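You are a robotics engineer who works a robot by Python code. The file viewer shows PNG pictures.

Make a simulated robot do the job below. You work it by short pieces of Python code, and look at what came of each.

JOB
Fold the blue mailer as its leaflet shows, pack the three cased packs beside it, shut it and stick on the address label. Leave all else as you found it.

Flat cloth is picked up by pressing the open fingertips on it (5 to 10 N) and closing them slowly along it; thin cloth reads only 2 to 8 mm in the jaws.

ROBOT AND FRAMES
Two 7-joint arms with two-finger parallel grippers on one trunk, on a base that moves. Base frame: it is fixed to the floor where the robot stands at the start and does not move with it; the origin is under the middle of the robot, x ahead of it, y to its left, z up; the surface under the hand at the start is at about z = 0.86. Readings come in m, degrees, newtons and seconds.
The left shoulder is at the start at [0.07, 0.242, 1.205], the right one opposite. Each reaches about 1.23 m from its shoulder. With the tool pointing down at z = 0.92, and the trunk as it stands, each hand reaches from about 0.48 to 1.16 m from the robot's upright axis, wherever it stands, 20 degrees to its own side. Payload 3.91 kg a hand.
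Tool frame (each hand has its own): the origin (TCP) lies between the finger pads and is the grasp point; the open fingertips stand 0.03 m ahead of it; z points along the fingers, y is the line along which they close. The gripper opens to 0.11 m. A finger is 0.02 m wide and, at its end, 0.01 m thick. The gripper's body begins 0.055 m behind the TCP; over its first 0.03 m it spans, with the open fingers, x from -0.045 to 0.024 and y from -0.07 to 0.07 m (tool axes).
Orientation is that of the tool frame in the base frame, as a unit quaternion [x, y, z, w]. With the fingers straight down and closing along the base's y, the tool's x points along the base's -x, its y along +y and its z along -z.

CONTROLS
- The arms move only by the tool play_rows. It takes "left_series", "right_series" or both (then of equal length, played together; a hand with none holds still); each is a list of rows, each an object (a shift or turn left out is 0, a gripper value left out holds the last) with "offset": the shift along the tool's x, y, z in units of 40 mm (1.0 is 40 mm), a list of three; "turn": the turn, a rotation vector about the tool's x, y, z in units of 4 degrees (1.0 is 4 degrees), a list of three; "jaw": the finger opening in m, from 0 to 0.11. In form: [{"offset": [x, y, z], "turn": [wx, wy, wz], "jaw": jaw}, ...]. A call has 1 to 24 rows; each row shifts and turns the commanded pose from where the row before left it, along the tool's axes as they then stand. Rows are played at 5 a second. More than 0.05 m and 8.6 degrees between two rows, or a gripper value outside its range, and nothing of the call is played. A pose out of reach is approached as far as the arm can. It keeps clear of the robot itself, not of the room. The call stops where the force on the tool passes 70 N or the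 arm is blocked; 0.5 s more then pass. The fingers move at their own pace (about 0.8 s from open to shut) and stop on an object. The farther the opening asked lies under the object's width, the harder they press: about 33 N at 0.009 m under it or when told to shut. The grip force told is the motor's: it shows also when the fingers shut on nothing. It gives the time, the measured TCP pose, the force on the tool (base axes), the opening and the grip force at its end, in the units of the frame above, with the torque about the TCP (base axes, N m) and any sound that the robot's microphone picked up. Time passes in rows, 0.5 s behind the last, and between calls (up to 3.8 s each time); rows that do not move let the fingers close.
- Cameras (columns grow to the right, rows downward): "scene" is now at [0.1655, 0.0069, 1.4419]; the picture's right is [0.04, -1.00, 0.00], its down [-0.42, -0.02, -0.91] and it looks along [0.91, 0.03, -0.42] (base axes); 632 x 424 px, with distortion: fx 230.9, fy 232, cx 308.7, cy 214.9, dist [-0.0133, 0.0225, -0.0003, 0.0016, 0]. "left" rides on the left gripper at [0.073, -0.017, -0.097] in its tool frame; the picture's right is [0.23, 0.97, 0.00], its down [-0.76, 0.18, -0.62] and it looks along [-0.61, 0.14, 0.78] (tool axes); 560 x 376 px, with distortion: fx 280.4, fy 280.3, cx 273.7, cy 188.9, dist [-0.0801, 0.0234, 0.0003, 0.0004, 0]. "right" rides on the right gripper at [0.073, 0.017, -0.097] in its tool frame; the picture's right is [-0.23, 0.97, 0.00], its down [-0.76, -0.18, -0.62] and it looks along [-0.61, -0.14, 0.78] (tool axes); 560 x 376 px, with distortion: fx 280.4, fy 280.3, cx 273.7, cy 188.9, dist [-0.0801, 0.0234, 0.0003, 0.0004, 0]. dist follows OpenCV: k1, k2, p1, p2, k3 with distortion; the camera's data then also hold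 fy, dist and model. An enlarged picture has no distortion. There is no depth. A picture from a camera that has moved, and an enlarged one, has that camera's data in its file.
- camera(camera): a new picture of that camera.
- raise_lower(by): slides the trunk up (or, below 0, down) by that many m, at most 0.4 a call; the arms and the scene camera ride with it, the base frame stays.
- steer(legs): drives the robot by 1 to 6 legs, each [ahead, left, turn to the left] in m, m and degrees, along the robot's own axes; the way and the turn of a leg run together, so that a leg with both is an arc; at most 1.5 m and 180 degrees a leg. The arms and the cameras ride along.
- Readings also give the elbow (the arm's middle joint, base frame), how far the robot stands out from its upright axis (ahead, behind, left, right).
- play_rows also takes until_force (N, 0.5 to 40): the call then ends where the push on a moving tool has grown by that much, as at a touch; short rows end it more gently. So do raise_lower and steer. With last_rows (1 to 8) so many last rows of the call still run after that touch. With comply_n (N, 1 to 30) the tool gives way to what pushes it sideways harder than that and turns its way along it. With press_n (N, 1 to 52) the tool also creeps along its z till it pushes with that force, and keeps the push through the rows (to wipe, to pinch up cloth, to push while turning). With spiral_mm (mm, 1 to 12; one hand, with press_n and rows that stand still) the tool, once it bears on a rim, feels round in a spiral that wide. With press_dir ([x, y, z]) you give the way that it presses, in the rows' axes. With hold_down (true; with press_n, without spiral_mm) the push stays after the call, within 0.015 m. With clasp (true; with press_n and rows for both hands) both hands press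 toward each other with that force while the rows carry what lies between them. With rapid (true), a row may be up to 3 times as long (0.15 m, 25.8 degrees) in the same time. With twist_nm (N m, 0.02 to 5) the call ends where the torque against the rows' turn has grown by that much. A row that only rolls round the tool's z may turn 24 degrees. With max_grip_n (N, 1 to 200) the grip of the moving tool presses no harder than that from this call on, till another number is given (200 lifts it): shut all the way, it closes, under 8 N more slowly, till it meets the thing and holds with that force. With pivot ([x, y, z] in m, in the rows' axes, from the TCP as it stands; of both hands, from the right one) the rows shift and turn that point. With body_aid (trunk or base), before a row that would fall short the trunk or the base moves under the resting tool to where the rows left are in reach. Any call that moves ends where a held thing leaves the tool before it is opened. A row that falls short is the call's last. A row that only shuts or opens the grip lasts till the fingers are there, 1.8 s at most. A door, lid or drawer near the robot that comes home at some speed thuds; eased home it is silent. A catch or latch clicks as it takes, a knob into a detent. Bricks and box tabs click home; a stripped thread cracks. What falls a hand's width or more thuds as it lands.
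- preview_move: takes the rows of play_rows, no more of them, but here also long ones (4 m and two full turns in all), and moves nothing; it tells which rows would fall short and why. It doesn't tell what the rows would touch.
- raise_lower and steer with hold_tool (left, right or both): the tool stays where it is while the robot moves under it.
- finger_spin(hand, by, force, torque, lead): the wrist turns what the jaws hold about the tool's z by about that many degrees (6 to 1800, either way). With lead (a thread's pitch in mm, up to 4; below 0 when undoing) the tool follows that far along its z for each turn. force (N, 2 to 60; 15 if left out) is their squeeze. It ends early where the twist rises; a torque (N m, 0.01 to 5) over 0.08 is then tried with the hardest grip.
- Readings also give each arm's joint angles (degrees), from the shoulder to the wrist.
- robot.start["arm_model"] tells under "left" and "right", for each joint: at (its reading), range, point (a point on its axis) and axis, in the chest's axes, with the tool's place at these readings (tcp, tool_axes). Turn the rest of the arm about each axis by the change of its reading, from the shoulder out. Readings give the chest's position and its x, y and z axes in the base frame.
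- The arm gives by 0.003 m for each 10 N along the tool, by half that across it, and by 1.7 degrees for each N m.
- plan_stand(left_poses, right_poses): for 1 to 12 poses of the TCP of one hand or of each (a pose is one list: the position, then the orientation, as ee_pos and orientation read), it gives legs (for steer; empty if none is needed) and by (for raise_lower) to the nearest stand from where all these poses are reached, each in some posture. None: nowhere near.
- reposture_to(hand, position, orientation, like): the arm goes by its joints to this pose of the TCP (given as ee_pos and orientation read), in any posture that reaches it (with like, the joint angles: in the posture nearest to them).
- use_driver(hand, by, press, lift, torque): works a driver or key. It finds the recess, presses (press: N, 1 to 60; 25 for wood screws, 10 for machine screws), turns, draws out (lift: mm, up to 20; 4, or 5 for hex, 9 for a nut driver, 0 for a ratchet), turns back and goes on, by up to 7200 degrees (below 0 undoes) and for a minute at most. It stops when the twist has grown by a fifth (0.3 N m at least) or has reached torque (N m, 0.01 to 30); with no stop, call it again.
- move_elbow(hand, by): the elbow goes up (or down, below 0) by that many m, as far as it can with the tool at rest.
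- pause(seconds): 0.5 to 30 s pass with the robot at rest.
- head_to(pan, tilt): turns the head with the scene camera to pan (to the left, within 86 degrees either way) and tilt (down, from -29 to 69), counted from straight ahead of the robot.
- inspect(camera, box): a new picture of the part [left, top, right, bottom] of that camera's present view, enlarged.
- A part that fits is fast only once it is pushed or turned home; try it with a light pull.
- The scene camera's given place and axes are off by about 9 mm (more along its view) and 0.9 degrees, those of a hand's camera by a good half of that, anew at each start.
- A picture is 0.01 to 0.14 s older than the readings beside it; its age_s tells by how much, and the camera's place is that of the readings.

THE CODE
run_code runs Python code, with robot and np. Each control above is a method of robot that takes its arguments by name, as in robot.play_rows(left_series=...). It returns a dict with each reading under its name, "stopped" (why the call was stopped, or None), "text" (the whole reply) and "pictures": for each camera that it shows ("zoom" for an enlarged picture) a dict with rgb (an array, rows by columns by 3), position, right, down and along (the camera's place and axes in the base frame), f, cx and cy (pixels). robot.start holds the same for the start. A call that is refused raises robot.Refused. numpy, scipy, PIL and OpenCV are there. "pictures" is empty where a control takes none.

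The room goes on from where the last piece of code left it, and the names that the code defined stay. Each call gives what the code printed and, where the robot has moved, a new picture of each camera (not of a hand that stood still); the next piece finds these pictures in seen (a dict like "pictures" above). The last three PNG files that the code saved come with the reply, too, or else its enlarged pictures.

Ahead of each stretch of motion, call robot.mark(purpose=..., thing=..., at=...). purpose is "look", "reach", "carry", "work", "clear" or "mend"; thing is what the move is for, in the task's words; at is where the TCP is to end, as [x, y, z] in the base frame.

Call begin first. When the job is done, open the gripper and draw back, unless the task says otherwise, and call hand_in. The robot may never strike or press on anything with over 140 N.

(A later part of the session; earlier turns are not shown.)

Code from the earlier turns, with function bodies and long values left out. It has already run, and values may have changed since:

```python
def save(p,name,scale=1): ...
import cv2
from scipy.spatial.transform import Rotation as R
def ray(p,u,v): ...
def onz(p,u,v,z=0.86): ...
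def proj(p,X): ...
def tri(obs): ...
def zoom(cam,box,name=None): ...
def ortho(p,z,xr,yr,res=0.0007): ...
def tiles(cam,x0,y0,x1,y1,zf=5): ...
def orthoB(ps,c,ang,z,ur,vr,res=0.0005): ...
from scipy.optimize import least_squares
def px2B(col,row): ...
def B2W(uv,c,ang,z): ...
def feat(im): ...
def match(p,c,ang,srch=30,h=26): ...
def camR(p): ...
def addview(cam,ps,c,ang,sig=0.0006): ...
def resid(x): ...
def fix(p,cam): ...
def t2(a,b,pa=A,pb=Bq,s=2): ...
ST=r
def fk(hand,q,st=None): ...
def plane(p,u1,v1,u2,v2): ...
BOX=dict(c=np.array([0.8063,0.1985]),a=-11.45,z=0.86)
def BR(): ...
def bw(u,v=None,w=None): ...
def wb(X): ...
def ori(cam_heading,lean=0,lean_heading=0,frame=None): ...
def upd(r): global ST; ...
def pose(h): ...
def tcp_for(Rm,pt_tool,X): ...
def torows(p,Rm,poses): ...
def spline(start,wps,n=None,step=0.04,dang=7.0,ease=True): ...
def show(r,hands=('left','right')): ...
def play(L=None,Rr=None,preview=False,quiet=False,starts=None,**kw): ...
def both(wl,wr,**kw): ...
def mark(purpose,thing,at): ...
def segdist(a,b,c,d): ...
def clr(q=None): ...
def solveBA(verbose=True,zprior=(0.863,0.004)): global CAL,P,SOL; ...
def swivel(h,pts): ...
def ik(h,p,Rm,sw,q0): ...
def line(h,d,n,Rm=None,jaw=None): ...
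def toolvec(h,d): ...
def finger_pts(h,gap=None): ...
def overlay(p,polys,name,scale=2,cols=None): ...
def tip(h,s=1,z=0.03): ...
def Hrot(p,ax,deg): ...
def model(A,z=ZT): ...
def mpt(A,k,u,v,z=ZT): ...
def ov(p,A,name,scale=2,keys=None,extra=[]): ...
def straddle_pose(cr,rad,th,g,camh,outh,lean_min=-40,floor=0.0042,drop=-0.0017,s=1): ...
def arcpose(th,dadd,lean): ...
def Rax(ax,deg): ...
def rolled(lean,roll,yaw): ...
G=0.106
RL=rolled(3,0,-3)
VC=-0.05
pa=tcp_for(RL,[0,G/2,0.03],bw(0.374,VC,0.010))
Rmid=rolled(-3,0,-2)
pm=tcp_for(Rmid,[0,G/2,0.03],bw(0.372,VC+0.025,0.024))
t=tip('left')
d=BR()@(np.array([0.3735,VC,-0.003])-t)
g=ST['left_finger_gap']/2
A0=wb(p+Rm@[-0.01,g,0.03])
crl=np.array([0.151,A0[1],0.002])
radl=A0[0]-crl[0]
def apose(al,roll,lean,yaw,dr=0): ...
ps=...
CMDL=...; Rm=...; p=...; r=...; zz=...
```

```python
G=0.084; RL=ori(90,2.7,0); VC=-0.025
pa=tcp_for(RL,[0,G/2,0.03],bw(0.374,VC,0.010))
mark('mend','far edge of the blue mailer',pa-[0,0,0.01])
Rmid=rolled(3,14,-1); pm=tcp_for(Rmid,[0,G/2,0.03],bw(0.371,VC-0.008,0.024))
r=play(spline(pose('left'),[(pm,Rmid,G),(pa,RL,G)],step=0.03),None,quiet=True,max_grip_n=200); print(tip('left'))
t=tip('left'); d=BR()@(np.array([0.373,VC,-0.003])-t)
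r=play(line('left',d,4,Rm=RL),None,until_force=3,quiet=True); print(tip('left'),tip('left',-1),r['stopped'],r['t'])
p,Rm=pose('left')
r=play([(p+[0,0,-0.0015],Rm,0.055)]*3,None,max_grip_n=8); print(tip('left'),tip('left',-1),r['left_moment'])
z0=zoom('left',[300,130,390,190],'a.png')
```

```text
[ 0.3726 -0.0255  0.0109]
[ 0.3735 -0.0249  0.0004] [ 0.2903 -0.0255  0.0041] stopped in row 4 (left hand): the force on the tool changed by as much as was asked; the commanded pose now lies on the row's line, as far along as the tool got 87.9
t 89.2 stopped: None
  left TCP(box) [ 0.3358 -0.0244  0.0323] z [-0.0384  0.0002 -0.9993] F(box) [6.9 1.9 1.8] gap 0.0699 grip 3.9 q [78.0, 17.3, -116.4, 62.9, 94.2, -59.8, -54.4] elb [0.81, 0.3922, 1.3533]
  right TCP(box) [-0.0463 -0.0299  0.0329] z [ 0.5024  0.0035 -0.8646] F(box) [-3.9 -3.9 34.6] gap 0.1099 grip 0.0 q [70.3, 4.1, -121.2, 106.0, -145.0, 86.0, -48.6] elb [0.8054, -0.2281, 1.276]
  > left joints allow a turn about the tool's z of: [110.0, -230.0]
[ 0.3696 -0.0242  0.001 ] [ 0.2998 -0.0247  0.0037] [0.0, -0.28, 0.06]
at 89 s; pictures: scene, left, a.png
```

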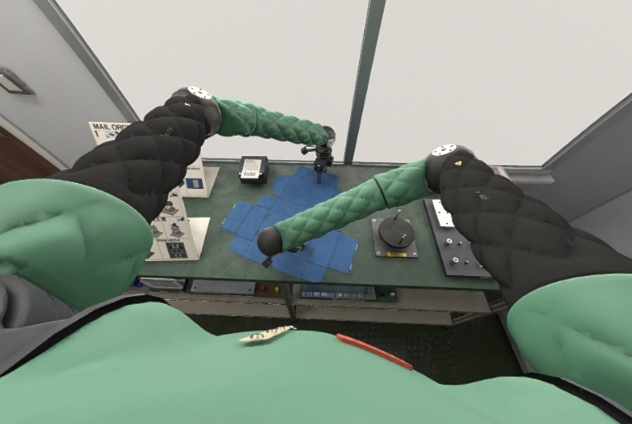

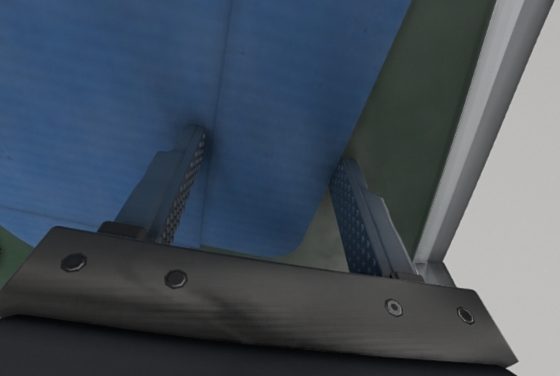

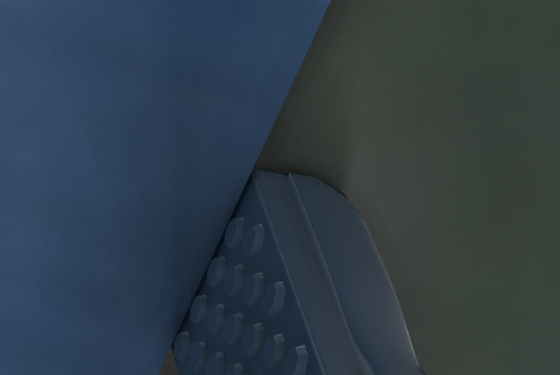

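```python
r=upd(robot.pause(seconds=0.6)); show(r); print(tip('left'),tip('left',-1),r['left_moment'])
z0=zoom('left',[300,130,390,190],'a.png')
```

```text
t 91.8 stopped: None
  left TCP(box) [ 0.3362 -0.0243  0.0322] z [-0.035  -0.0051 -0.9994] F(box) [12.3  1.4  1.1] gap 0.0685 grip 5.2 q [78.0, 17.5, -116.3, 63.1, 94.1, -59.4, -54.3] elb [0.8078, 0.3959, 1.3514]
  right TCP(box) [-0.0464 -0.0299  0.0329] z [ 0.5042  0.0017 -0.8636] F(box) [-2.2 -2.6 34. ] gap 0.1099 grip 0.0 q [70.3, 4.1, -121.2, 106.0, -145.1, 86.0, -48.6] elb [0.8054, -0.2281, 1.276]
[ 0.3694 -0.0242  0.001 ] [ 0.3009 -0.0248  0.0034] [0.0, -0.29, 0.0]
at 92 s; pictures: scene, a.png
```

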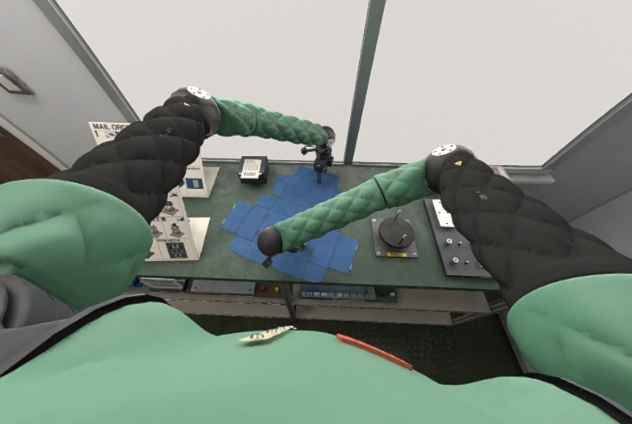

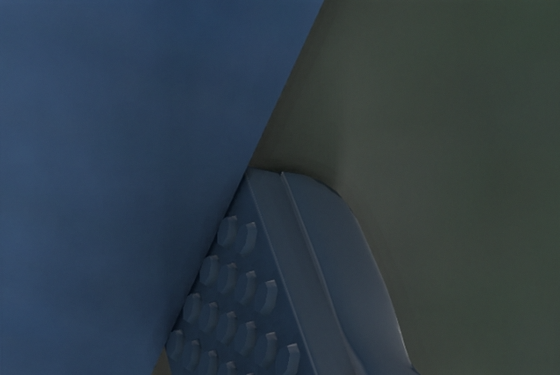

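```python
p0,R0=pose('left'); g=ST['left_finger_gap']/2; piv=p0+R0@np.array([0,-g-0.003,0.03])
ps=[]
for a in (0.5,1.5,3,4.5,6,7.5,9,10):
    Q=BR()@Rax([0,-1,0],a)@BR().T; ps.append((piv+Q@(p0-piv)+BR()@[-0.0001*a,0,0.00008*a],Q@R0,None))
mark('work','fold up the far flap of the blue mailer',ps[-1][0])
r=play(ps+[ps[-1]]*3,None); CMDL=ps[-1]; print(tip('left'),tip('left',-1),r['left_moment'],wb(CMDL[0]))
z0=zoom('left',[300,130,390,190],'a.png'); zz=zoom('scene',[262,130,367,200]); ov(fix(zz,'scene'),dict(tuck=11),'b.png')
```

```text
t 94.2 stopped: None
  left TCP(box) [ 0.33   -0.0245  0.0384] z [ 0.1383 -0.0067 -0.9904] F(box) [13.6 -0.3  1.5] gap 0.0686 grip 5.6 q [79.8, 20.8, -118.3, 71.6, 83.5, -50.5, -44.0] elb [0.8063, 0.427, 1.3713]
  right TCP(box) [-0.0464 -0.0299  0.0329] z [ 0.5042  0.0017 -0.8636] F(box) [-3.4 -3.2 34.4] gap 0.1099 grip 0.0 q [70.3, 4.1, -121.2, 106.0, -145.1, 86.0, -48.6] elb [0.8054, -0.2281, 1.276]
  > left joints allow a turn about the tool's z of: [120.0, -220.0]
[ 0.3681 -0.0244  0.0134] [ 0.3002 -0.025   0.0039] [-0.04, -0.22, -0.01] [ 0.3297 -0.0243  0.0392]
at 94 s; pictures: scene, left, a.png, b.png
```

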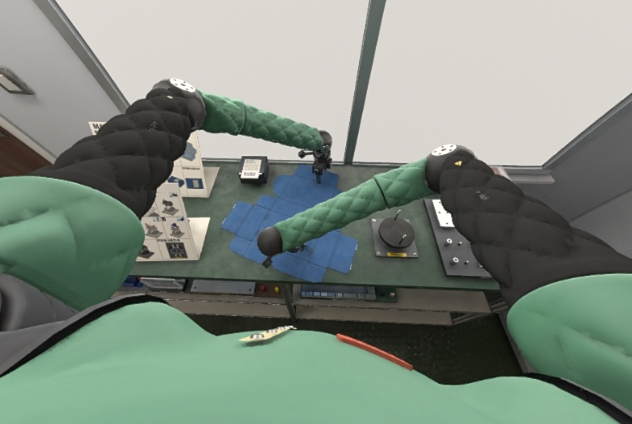

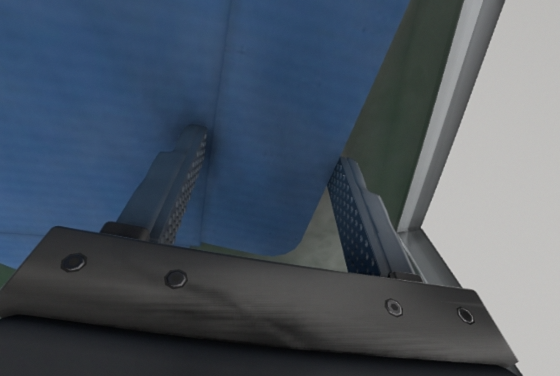

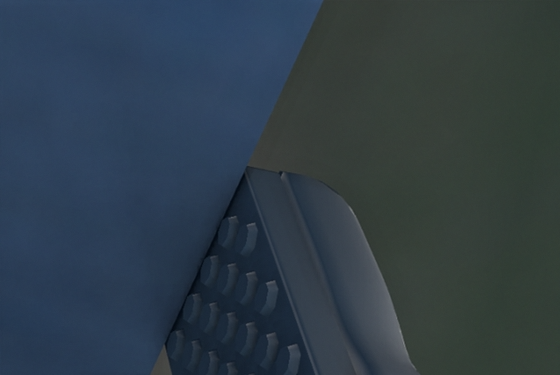

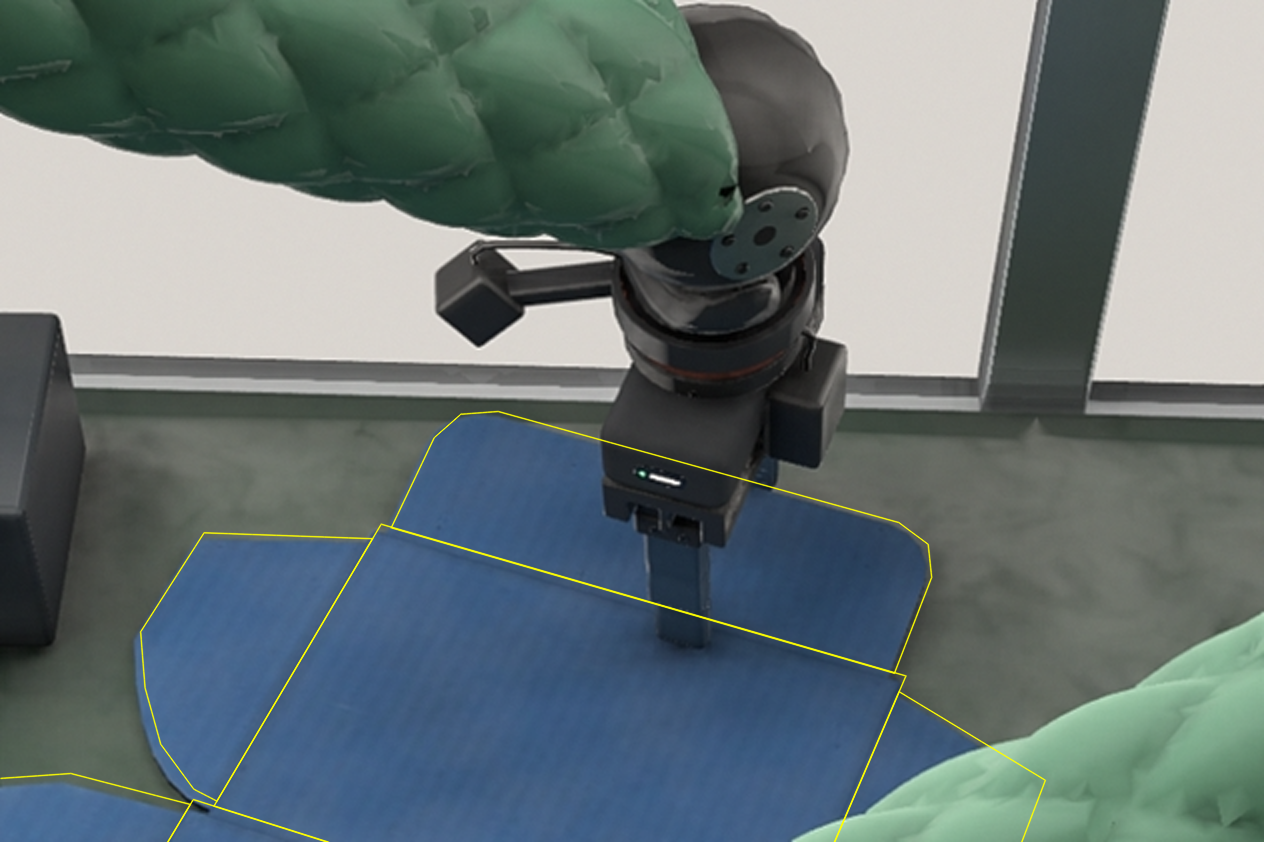

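```python
def crease_moment(h,c,axis=(0,1,0)):
    F=np.array(ST[h+'_contact_force'])@BR(); M=np.array(ST[h+'_moment'])@BR(); rr=wb(pose(h)[0])-np.array(c)
    return float((M+np.cross(rr,F))@np.array(axis,float))
z0=zoom('left',[300,130,390,190],'a.png')
r=upd(robot.play_rows(left_series=[{'jaw':0.045}]+[{}]*3,max_grip_n=14)); show(r,['left']); print(crease_moment('left',[0.3035,0,0.002]))
p0,R0=pose('left'); g=ST['left_finger_gap']/2; piv=p0+R0@np.array([0,-g-0.004,0.03]); print(tip('left'),tip('left',-1))
ps=[]
for a in (0.7,2,4,6,8,10,12,13.5):
    Q=BR()@Rax([0,-1,0],a)@BR().T; ps.append((piv+Q@(p0-piv)+BR()@[-0.00005*a,0,0.00006*a],Q@R0,None))
r=play(ps+[ps[-1]]*2,None); CMDL=ps[-1]; print(tip('left'),tip('left',-1),crease_moment('left',[0.3035,0,0.002]))
z0=zoom('left',[300,130,390,190],'b.png'); zz=zoom('scene',[262,130,367,200]); ov(fix(zz,'scene'),dict(tuck=25),'c.png')
```

```text
t 97.8 stopped: stopped in row 1 (right hand): the force on the tool passed its limit at 92 N (the readings are from after the stop); the commanded pose is now the measured one
  left TCP(box) [ 0.3312 -0.0233  0.0377] z [ 0.1393 -0.0025 -0.9903] F(box) [-1.4  0.3 -0.4] gap 0.0524 grip 0.0 q [80.0, 20.7, -118.3, 71.6, 83.0, -50.8, -43.7] elb [0.8017, 0.4231, 1.3676]
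  > left joints allow a turn about the tool's z of: [120.0, -220.0]
  > stops so far: 1, the hardest at 92 N
  > stopped in row 1 (right hand): the force on the tool passed its limit at 92 N (the readings are from after the stop); the commanded pose is now the measured one
-0.003489711694310206
[ 0.3613 -0.0233  0.0116] [ 0.3094 -0.0236  0.0043]
t 100.1 stopped: None
  left TCP(box) [ 0.3219 -0.0238  0.0475] z [ 0.3683 -0.0073 -0.9297] F(box) [0.2 0.6 0.7] gap 0.0448 grip 0.1 q [81.3, 24.0, -121.0, 80.4, 62.5, -42.1, -25.3] elb [0.7962, 0.4569, 1.382]
  right TCP(box) [-0.0465 -0.0299  0.0335] z [ 0.5025  0.0005 -0.8646] F(box) [ 0.4 -0.1  0.5] gap 0.11 grip 0.0 q [70.4, 4.2, -121.2, 106.4, -145.0, 86.2, -48.4] elb [0.8058, -0.2303, 1.2771]
  > left joints allow a turn about the tool's z of: [150.0, -240.0]
  > stops so far: 1, the hardest at 92 N
[ 0.3538 -0.0238  0.0279] [ 0.3121 -0.0242  0.0114] 0.006812069879544212
at 100 s; hardest force stop 92 N; pictures: scene, left, a.png, b.png, c.png
```

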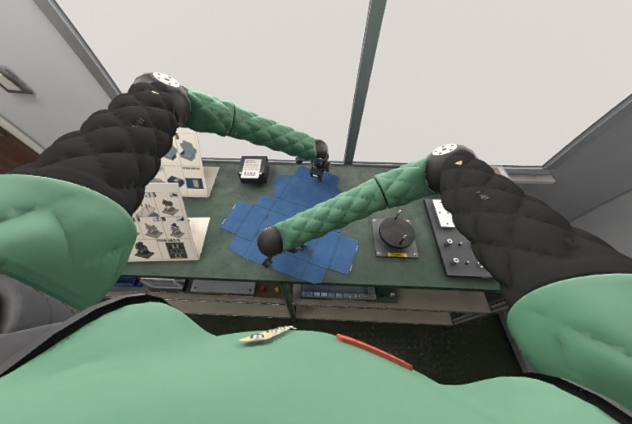

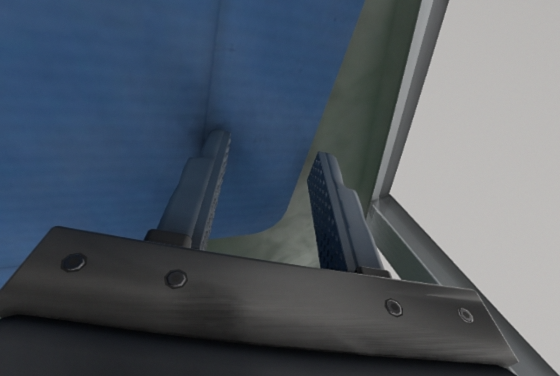

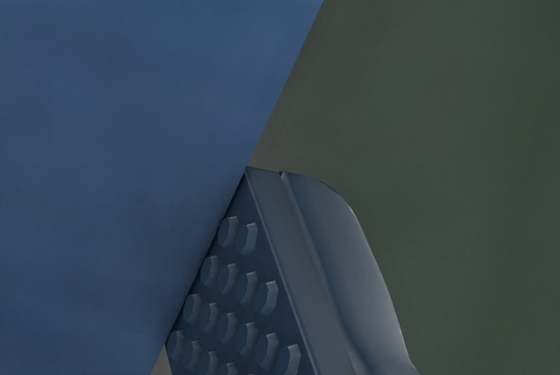

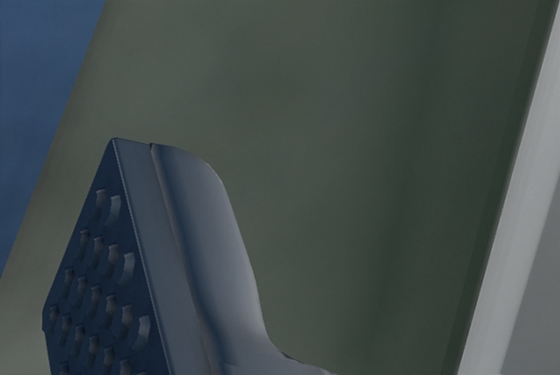

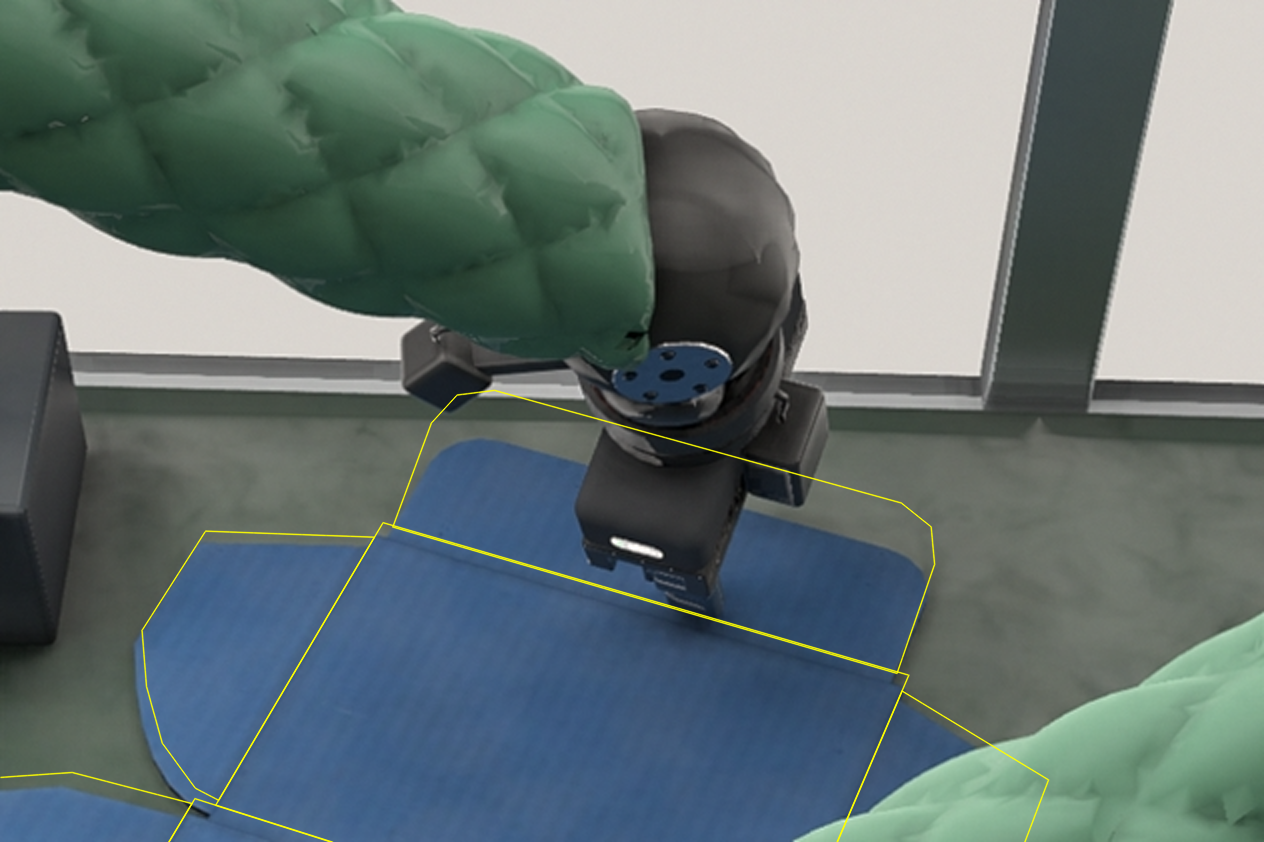

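```python
def blue(im):
    f=im.astype(np.float32); return cv2.GaussianBlur((f[...,2]-0.5*f[...,0]-0.5*f[...,1])/(f.sum(2)/3+25),(0,0),0.8)
def samp(F,uv): return cv2.remap(F,uv[...,0].astype(np.float32),uv[...,1].astype(np.float32),cv2.INTER_LINEAR,borderValue=float('nan'))
def outline(A,keys=None,ds=0.008):
    m,T=model({}); out=[]
    for k,pl in m.items():
        if keys and k not in keys: continue
        c=pl[:-1].mean(0)
        for i in range(len(pl)-1):
            a,b=pl[i],pl[i+1]; L=np.linalg.norm(b-a)
            if L<0.014: continue
            n=np.cross(b-a,[0,0,1.])/L
            if n@(c-(a+b)/2)>0: n=-n
            for t in np.linspace(0.15,0.85,max(1,int(L/ds))): out.append((k,a+(b-a)*t,n,(b-a)/L))
    return out
def fit(ps,A,free=(),pose_free=True,keys=None,iters=(14,7,4),verbose=True):
    """fit box pose / panel angles to blue-against-other outlines"""
    A=dict(A); O=outline(A,keys); Fs=[blue(p['rgb']) for p in ps]; ks=[o[0] for o in O]
    Pl_=np.array([o[1] for o in O]); Nl=np.array([o[2] for o in O]); Tl=np.array([o[3] for o in O])
    def world(x,Q):
        B_=dict(A); B_.update({k:x[3+i] for i,k in enumerate(free)}); T=model(B_)[1]
        M=np.array([T[k] for k in ks]); X=np.einsum('nij,nj->ni',M[:,:3,:3],Q)+M[:,:3,3]
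        return X@Rax([0,0,1],x[2]).T+np.array([x[0]/1000,x[1]/1000,BOX['z']])
    x=np.r_[BOX['c']*1000,BOX['a'],[A.get(k,0) for k in free]]; x0=x.copy()
    for mm in iters:
        meas=[]
        for p,F in zip(ps,Fs):
            X=world(x,Pl_); Q=X-p['position']; zc=Q@p['along']; okz=(zc>0.03)&(np.hypot(Q@p['right'],Q@p['down'])<1.5*zc)
            uv=proj(p,X); t=proj(p,world(x,Pl_+0.001*Tl))-uv; o=proj(p,world(x,Pl_+0.001*Nl))-uv
            t/=np.linalg.norm(t,axis=1)[:,None]+1e-9; n=np.c_[-t[:,1],t[:,0]]; n*=np.sign((n*o).sum(1))[:,None]
            ppm=p['f']/np.linalg.norm(Q,axis=1)/1000; s=np.linspace(-1,1,41)[None,:]*(mm*ppm+2)[:,None]
            prof=samp(F,uv[:,None,:]+s[...,None]*n[:,None,:]); idx=[];tg=[]
            for i in np.where(okz)[0]:
                pr=prof[i]
                if np.isnan(pr).any(): continue
                hi,lo=np.median(pr[:6]),np.median(pr[-6:])
                if hi<0.22 or lo>0.1: continue
                mid=(hi+lo)/2; cross=np.where((pr[:-1]>=mid)&(pr[1:]<mid))[0]
                if len(cross)!=1: continue
                j=cross[0]; d=s[i,j]+(s[i,j+1]-s[i,j])*(pr[j]-mid)/(pr[j]-pr[j+1]); idx.append(i); tg.append(uv[i]+d*n[i])
            if idx: meas.append((p,np.array(idx),np.array(tg),n[idx],ppm[idx]))
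        def f(y):
            X=world(y,Pl_); res=[((proj(p,X[i])-tg)*n).sum(1)/ppm for p,i,tg,n,ppm in meas]
            w=np.r_[np.ones(3)*(0.02 if pose_free else 100),np.ones(len(free))*0.02]
            return np.concatenate(res+[(y-x0)*w])
        s_=least_squares(f,x,loss='cauchy',f_scale=max(0.6,mm/5)); x=s_.x
    A.update({k:round(float(x[3+i]),1) for i,k in enumerate(free)})
    if pose_free: BOX['c']=x[:2]/1000; BOX['a']=x[2]
    if verbose: print('fit n',[len(m[1]) for m in meas],'med mm',round(float(np.median(np.abs(s_.fun))),2),BOX,{k:A[k] for k in free})
    return A
sc=fix(zoom('scene',[200,150,390,295]),'scene')
fit([sc],{}); ov(sc,{},'a.png')
ed=[onz(sc,*uv) for uv in [(20,335),(150,349),(600,393)]]
save(zoom('scene',[200,240,400,310]),'b.png')
```

```text
fit n [200] med mm 0.3 {'c': array([0.7988, 0.1998]), 'a': np.float64(-11.342462100563354), 'z': 0.86} {}
at 100 s; pictures: a.png, b.png
```

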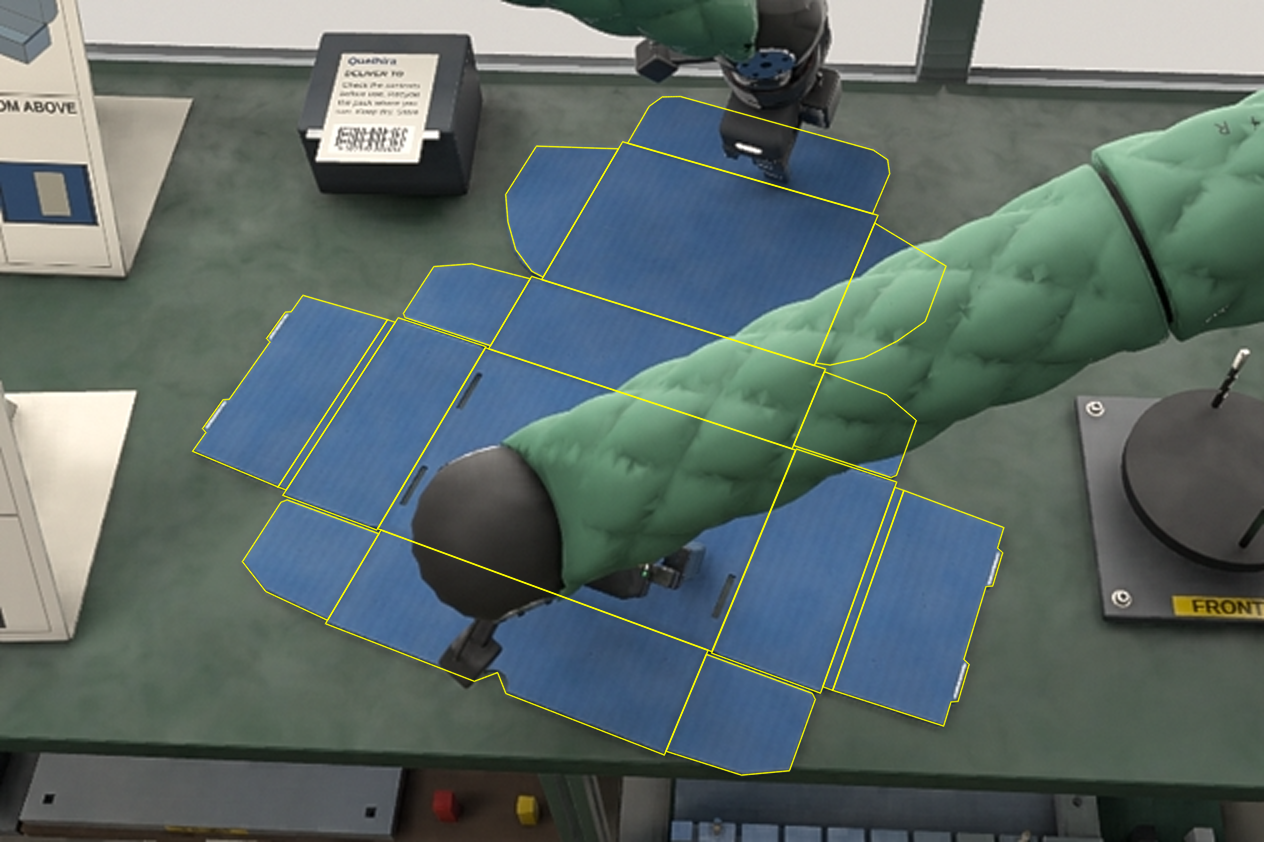

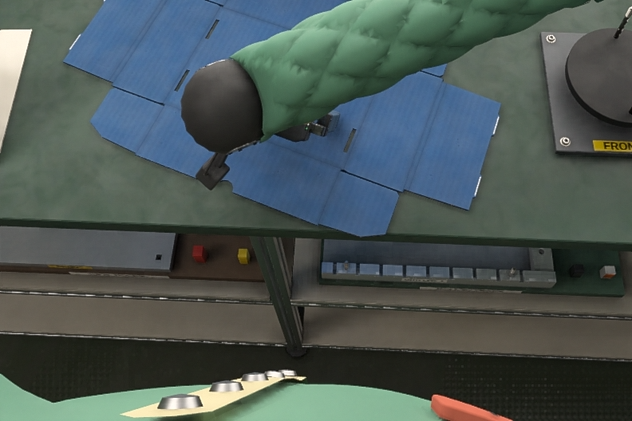

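```python
e0=onz(sc,0,738/2,0.8603); e1=onz(sc,632,786/2,0.8603); print(e0,e1)
de=(e0-e1)[:2]; de/=np.linalg.norm(de); EN=np.array([de[1],-de[0]]); EA=np.degrees(np.arctan2(EN[1],EN[0])); E0=e0[:2]; print(EA)
def edgedist(X): return (np.array(X)[...,:2]-E0)@EN
OB={'disp':[onz(sc,322/2,193/2),onz(sc,468/2,193/2)],'tt':[onz(sc,1077/2,398/2,0.868),onz(sc,1105/2,615/2,0.868)],'sheet':[onz(sc,72/2,640/2),onz(sc,136/2,392/2)]}
OB['disp2']=[OB['disp'][1],OB['disp'][1]+np.r_[EN*0.11,0]]; print(OB)
c1=np.array([0.66,0.168]); c1=c1+EN*(0.047-edgedist(c1)); print(c1)
c0=BOX['c'].copy(); a0=BOX['a']
def dragstate(s): return c0+(c1-c0)*s, a0+(EA-a0)*(0.35*s+0.65*s*s)
m,_=model({}); allp=np.concatenate([np.linspace(pl[i],pl[i+1],6) for pl in m.values() for i in range(len(pl)-1)])
for k,(a,b) in OB.items():
    seg=np.linspace(a,b,30)[:,:2]; ds=[]
    for s in np.linspace(0,1,21):
        c,an=dragstate(s); X=allp[:,:2]@Rax([0,0,1],an)[:2,:2].T+c; ds.append(np.linalg.norm(X[:,None]-seg[None],axis=2).min())
    print(k,round(min(ds),3),round(ds[-1],3))
def dragposes(h,n):
    p0,R0=pose(h); out=[]; w=np.ones(n); w[0]=0.4; w[1]=0.8; w[-1]=0.4; w[-2]=0.8
    for s in np.cumsum(w)/w.sum():
        c,an=dragstate(s); Q=Rax([0,0,1],an-a0); out.append((Q@(p0-np.r_[c0,0])+np.r_[c,0],Q@R0,None))
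    return out
play(None,dragposes('right',14),preview=True); print(dragposes('right',14)[-1][0])
```

```text
[0.5663 0.5179 0.8603] [ 0.6704 -0.245   0.8603]
7.765001248190978
{'disp': [array([1.0269, 0.4719, 0.86  ]), array([1.047 , 0.3568, 0.86  ])], 'tt': [array([ 0.9272, -0.126 ,  0.868 ]), array([ 0.7623, -0.1477,  0.868 ])], 'sheet': [array([0.6343, 0.5025, 0.86  ]), array([0.8212, 0.5403, 0.86  ])], 'disp2': [array([1.047 , 0.3568, 0.86  ]), array([1.156 , 0.3716, 0.86  ])]}
[0.6614 0.1682]
disp 0.03 0.055
tt 0.05 0.052
sheet 0.05 0.06
disp2 0.03 0.055
preview 14 every row is in reach
[0.6251 0.1336 0.8935]
at 100 s; pictures: scene
```

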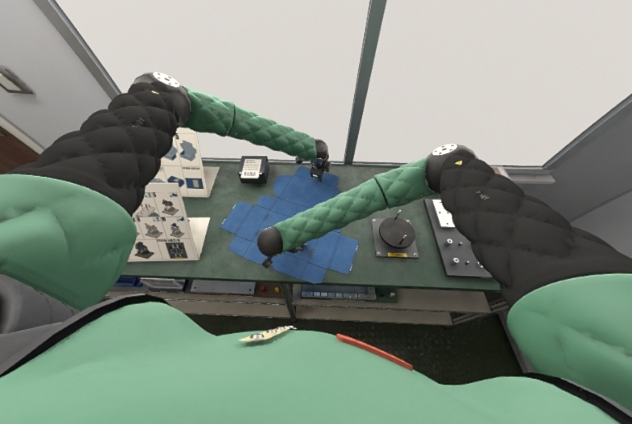

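```python
ps=dragposes('right',15); p,Rm=pose('right')
mark('carry','blue mailer (slide it to the table edge)',ps[-1][0])
r=play(None,[(p,Rm,None)]*3+ps,press_n=9,press_dir=toolvec('right',[0,0,-1]))
sc=fix(zoom('scene',[200,175,390,320]),'scene')
BOX['c']=c1.copy(); BOX['a']=EA
fit([sc],{},iters=(40,25,14,7,4)); ov(sc,{},'a.png'); print('edge dist',edgedist(BOX['c']))
```

```text
t 104.1 stopped: None
  left TCP(box) [ 0.3277 -0.0246  0.0474] z [ 0.3683 -0.0087 -0.9297] F(box) [ 0.5 -0.4 -0.1] gap 0.0448 grip 0.0 q [81.3, 24.0, -121.0, 80.3, 62.6, -42.0, -25.4] elb [0.7987, 0.4546, 1.3798]
  right TCP(box) [-0.1571 -0.0981  0.0333] z [ 0.4826  0.1657 -0.86  ] F(box) [ 4.2  1.4 12.3] gap 0.11 grip 0.0 q [70.8, 4.1, -131.3, 120.6, -156.5, 86.9, -49.4] elb [0.8035, -0.2308, 1.2739]
  > right joints allow a turn about the tool's z of: [240.0, -140.0]
  > stops so far: 1, the hardest at 92 N
fit n [51] med mm 1.6 {'c': array([0.6491, 0.188 ]), 'a': np.float64(2.560549615761884), 'z': 0.86} {}
edge dist 0.03740022291250892
at 104 s; pictures: scene, right, a.png
```

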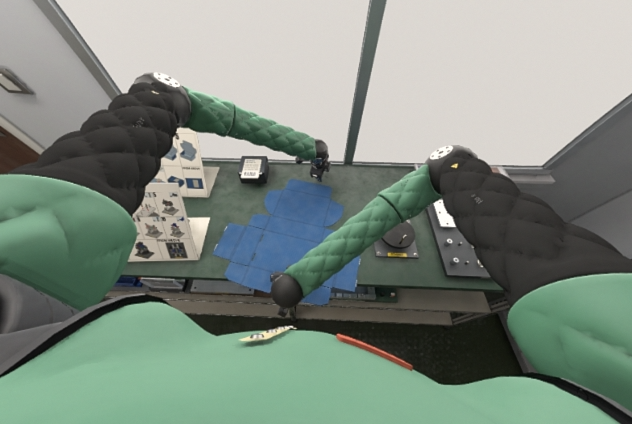

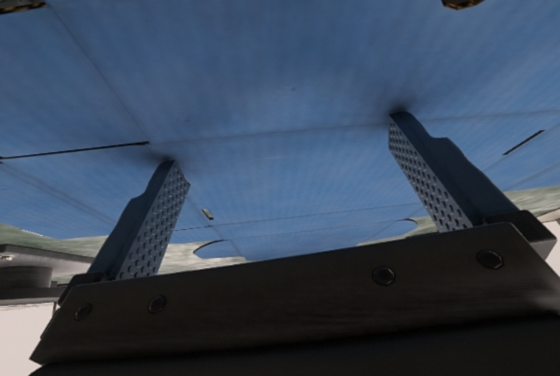

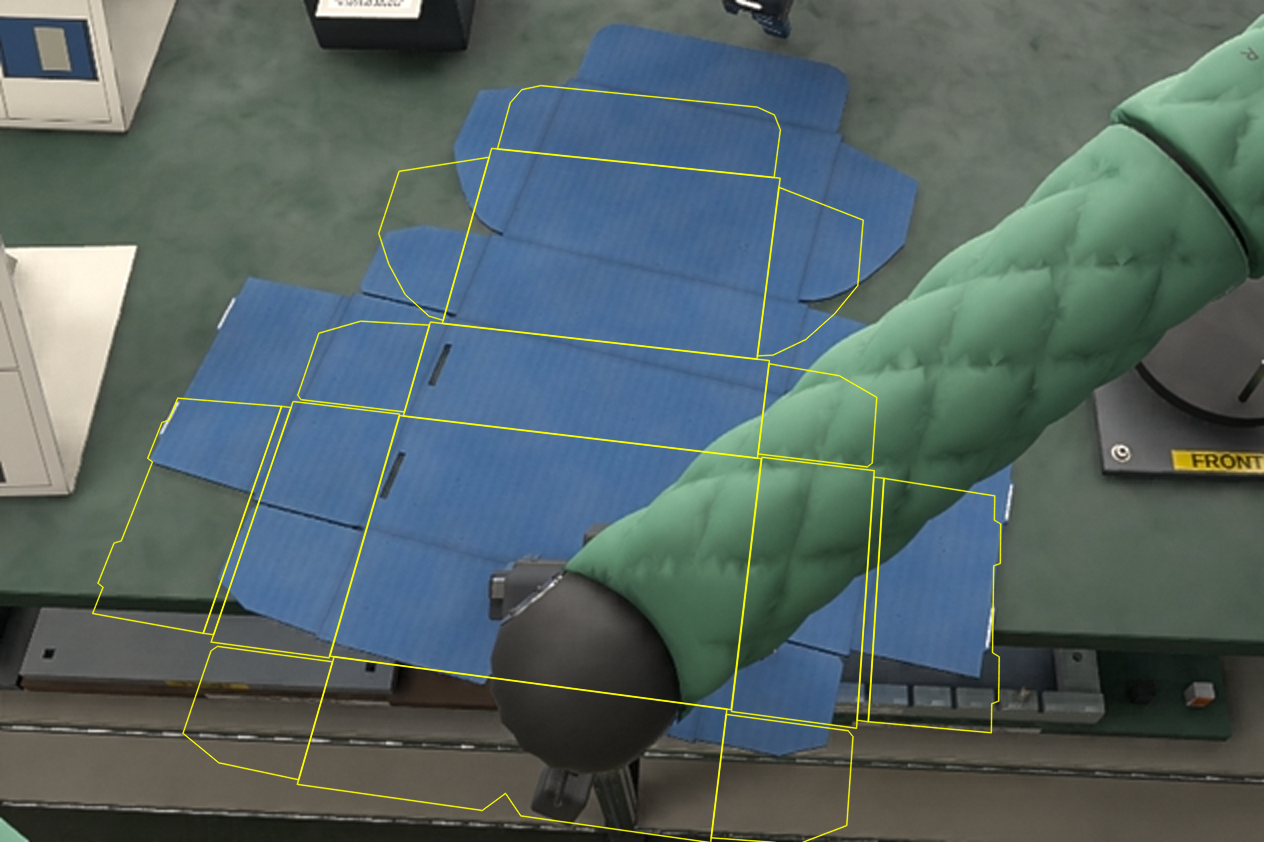

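```python
def pose_from(pairs):
    Bp=np.array([b for b,w in pairs]); W=np.array([w[:2] for b,w in pairs]); bm,wm=Bp.mean(0),W.mean(0)
    H=(Bp-bm).T@(W-wm); an=np.arctan2(H[0,1]-H[1,0],H[0,0]+H[1,1]); BOX['a']=np.degrees(an); BOX['c']=wm-Rax([0,0,1],BOX['a'])[:2,:2]@bm
pose_from([((0.0425,0.1145),onz(sc,440/2,365/2,0.8635)),((-0.0425,0.1145),onz(sc,392/2,475/2,0.8635)),((-0.0735,-0.271),onz(sc,978/2,676/2,0.8635))])
fit([sc],{}); ov(sc,{},'a.png'); print('edge dist',edgedist(BOX['c']))
print(tip('right'),tip('right',-1)); p,Rm=pose('right'); print([edgedist(p+Rm@[0.01,s*0.058,0.03]) for s in (1,-1)])
for n,q in dict(FL=(-0.1525,0.118),FR=(-0.1525,-0.118),SL=(-0.081,0.19),SR=(-0.081,-0.19),bL=(-0.08,0.12),bR=(-0.08,-0.12)).items(): print(n,edgedist(bw(*q,0)))
ov(fix(seen['right'],'right'),{},'b.png',extra=finger_pts('right'))
```

```text
fit n [203] med mm 0.27 {'c': array([0.7138, 0.1863]), 'a': np.float64(-4.851547710122153), 'z': 0.86} {}
edge dist 0.10135967681423146
[-0.0808 -0.0021  0.0074] [-0.0566 -0.1095  0.0076]
[np.float64(0.013485099619469263), np.float64(0.01358803591629315)]
FL -0.02168385159827382
FR -0.07323217757013314
SL 0.06381629688264333
SR -0.01918524493645223
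bL 0.04950239289321375
bR -0.002919633518846546
at 104 s; pictures: a.png, b.png
```

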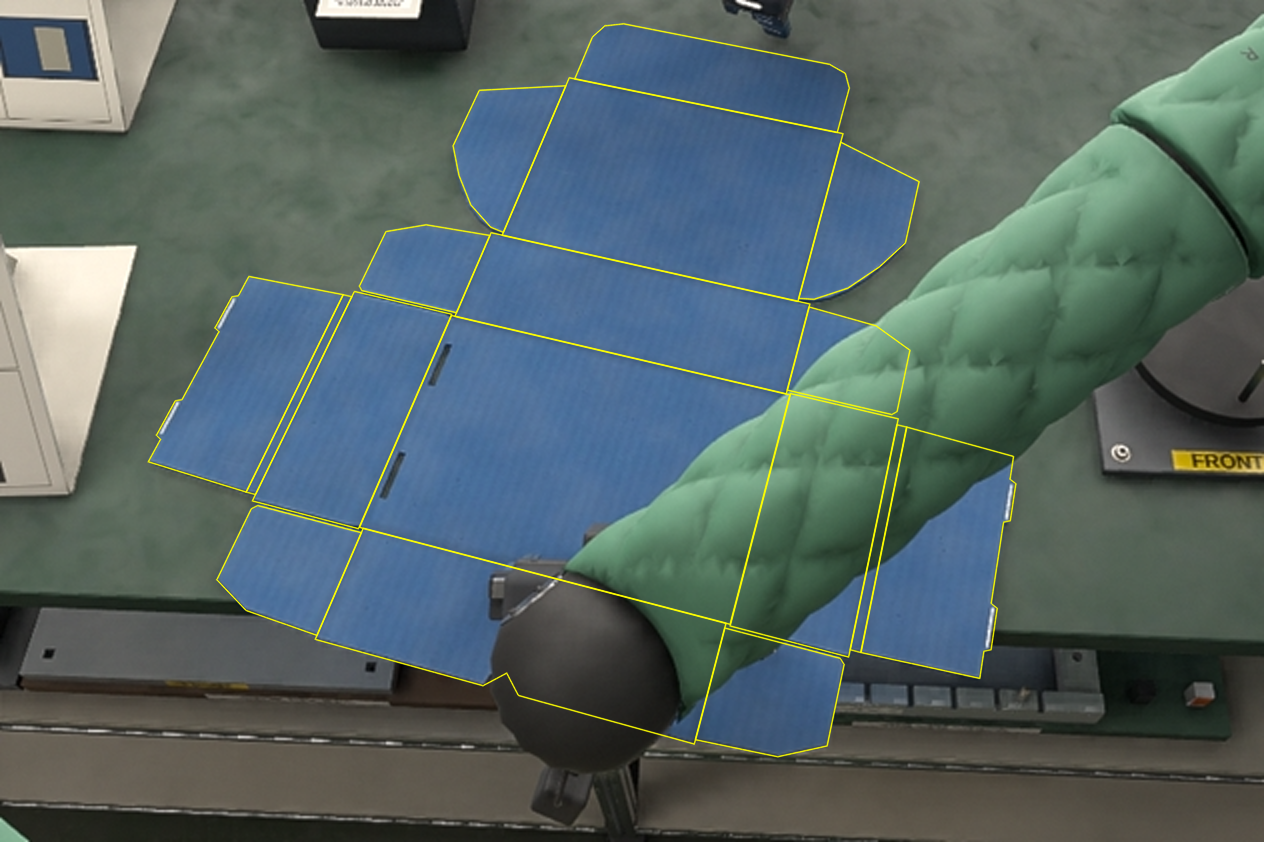

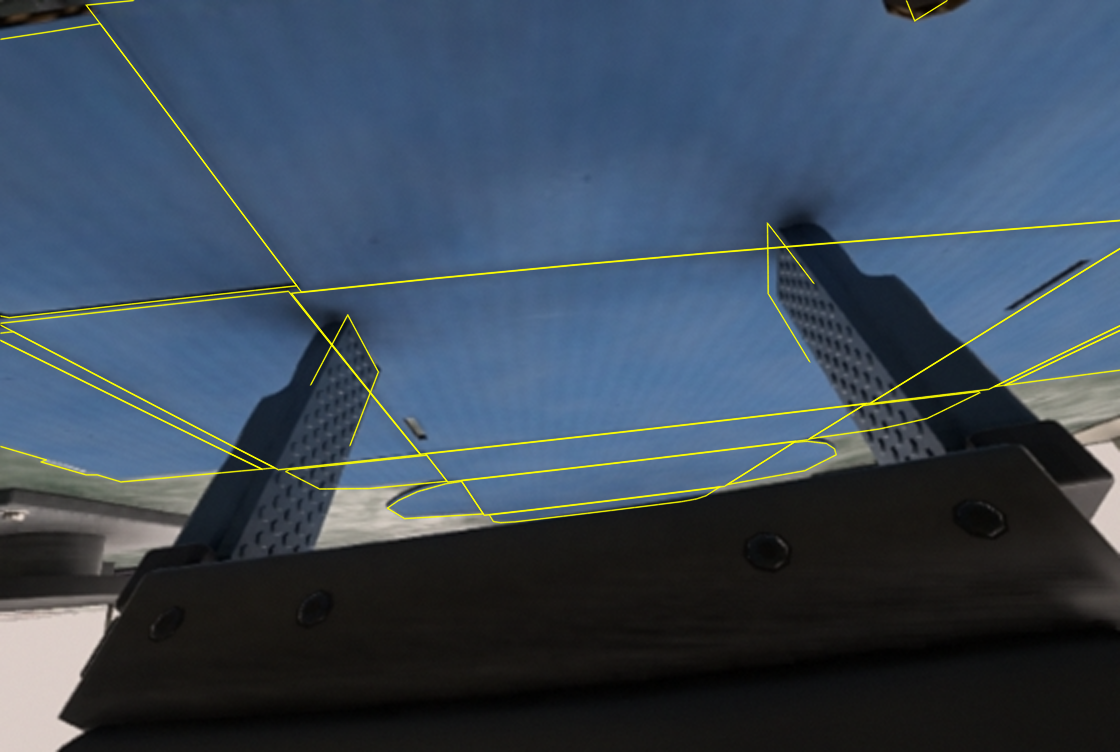

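```python
la=fix(zoom('left',[300,130,520,278],'a.png'),'left'); sa=fix(zoom('scene',[300,125,405,195],'b.png'),'scene')
save(la,'a.png',2); save(sa,'b.png',2)
```

```text
at 104 s; pictures: a.png, b.png
```

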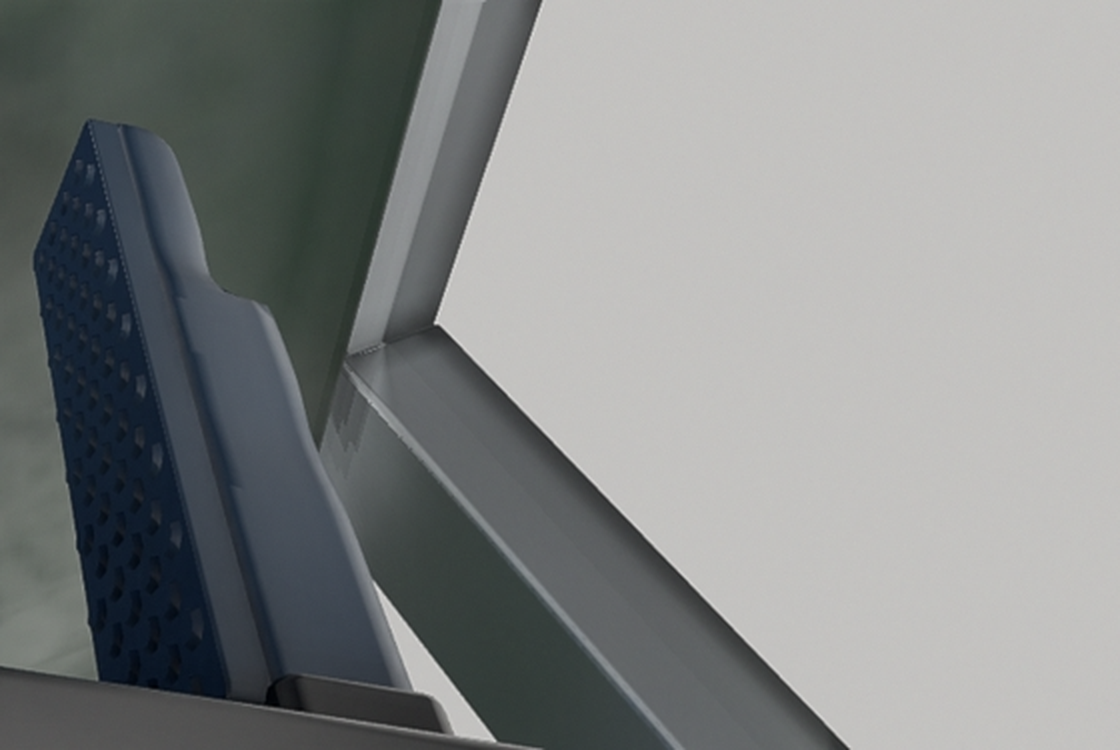

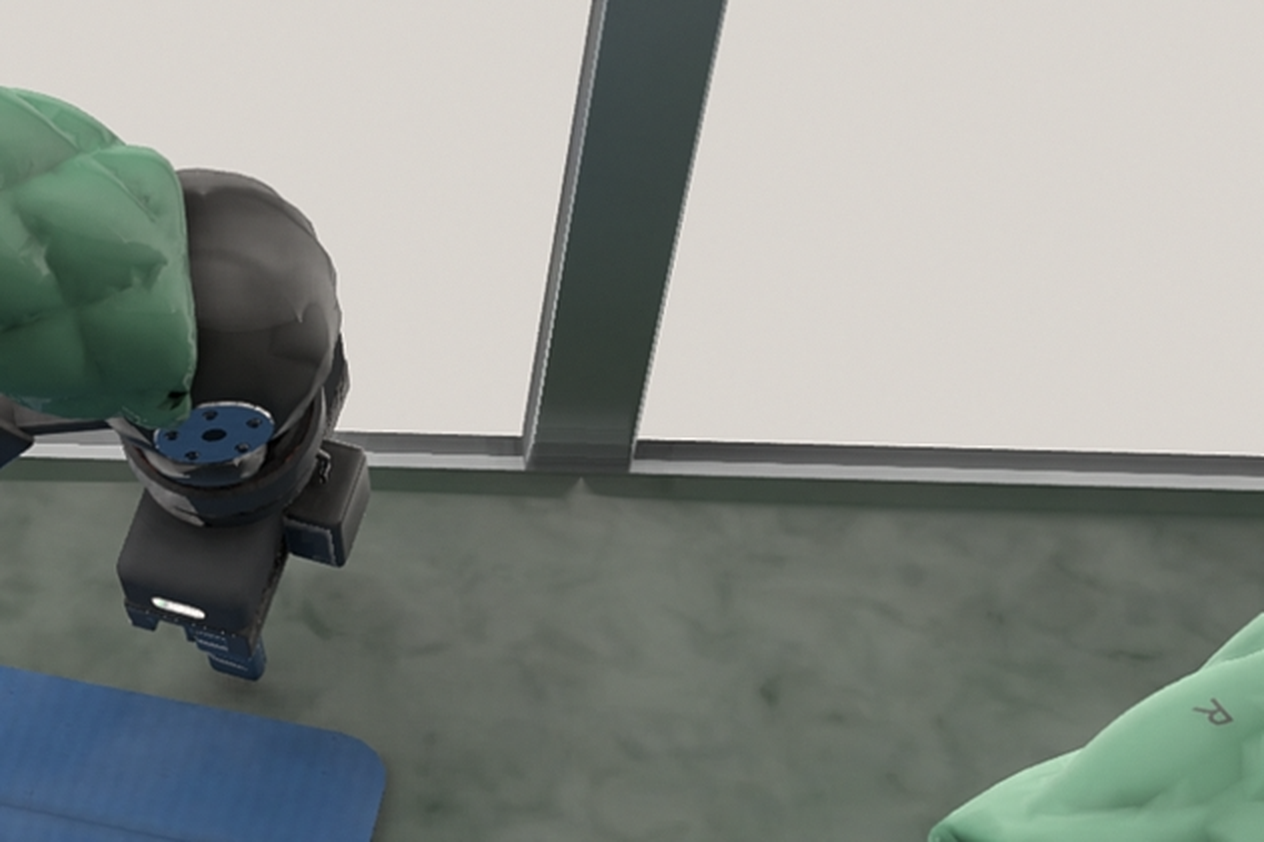

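```python
print(tri([(la,345/2,359/2),(sa,527/2,469/2)]),tri([(la,437/2,325/2),(sa,523/2,437/2)]))
o,n=plane(sa,527/2,469/2,600/2,0)
for uv in [(345/2,359/2),(675/2,745/2)]:
    o2,d=ray(la,*uv); print(o2+d*((o-o2)@n)/(d@n))
print('table back',edgedist(onz(sa,400/2,497/2,0.86)))
```

```text
(array([1.2415, 0.0142, 0.8554]), array([0.0009, 0.0009])) (array([1.2614, 0.0177, 0.8553]), array([0.0016, 0.0016]))
[1.2422 0.0141 0.8559]
[1.2406 0.0148 0.9418]
table back 0.5765238849612299
at 104 s; pictures: none, as the robot has not moved
```

```python
def ok(r):
    if r.get('stopped') and 'as much as was asked' not in r['stopped']: raise RuntimeError(r['stopped'])
    return r
RS=ori(186,22,186); GS=0.024
ptR=bw(-0.131,-0.088,0.007)
pS=tcp_for(RS,[0.01,0,0.03],ptR); p,Rm=pose('right')
RL=ori(90,15,0); pL=tcp_for(RL,[0,0.05,0.03],bw(0.386,-0.06,0.05))
Lp,Rp=both([(pL,RL,0.10)],[(p+[-0.008,0,0.012],Rm,None),(pS+[0.004,0,0.008],RS,GS),(pS,RS,GS)],step=0.025)
r=play(Lp,Rp,preview=True)
assert 'every row' in r['text']
mark('reach','overhanging front wall of the blue mailer',pS)
r=ok(play(Lp,Rp,max_grip_n=200,quiet=True))
p,Rm=pose('right'); print(wb(p+Rm@[0.01,0,0.03]),tip('left'))
mark('work','tip up the far end of the blue mailer',p+[0,0,-0.014])
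r=ok(play(None,line('right',[0,0,-0.0145],5)+line('right',[0,0,-0.0145],1)*2))
p,Rm=pose('right'); print(wb(p+Rm@[0.01,0,0.03]))
sc=fix(zoom('scene',[200,160,390,305]),'scene'); ov(sc,{},'a.png')
```

```text
preview 7 every row is in reach
[-0.1322 -0.0881  0.0048] [ 0.3852 -0.0616  0.049 ]
t 107.5 stopped: None
  left TCP(box) [ 0.3446 -0.0616  0.0905] z [-0.2557  0.0067 -0.9667] F(box) [-0.1 -0.2 -0.9] gap 0.1002 grip 0.0 q [82.0, 20.7, -115.7, 73.9, 101.6, -70.6, -44.9] elb [0.8064, 0.4258, 1.3909]
  right TCP(box) [-0.1329 -0.0883  0.0241] z [ 0.3689  0.0414 -0.9286] F(box) [ 0.5 -0.1  2.8] gap 0.0242 grip 0.1 q [67.0, 6.6, -129.9, 123.1, -151.4, 87.1, -45.5] elb [0.7887, -0.257, 1.2443]
  > right joints allow a turn about the tool's z of: [240.0, -150.0]
  > stops so far: 1, the hardest at 92 N
[-0.131  -0.088  -0.0075]
at 108 s; pictures: scene, right, left, a.png
```

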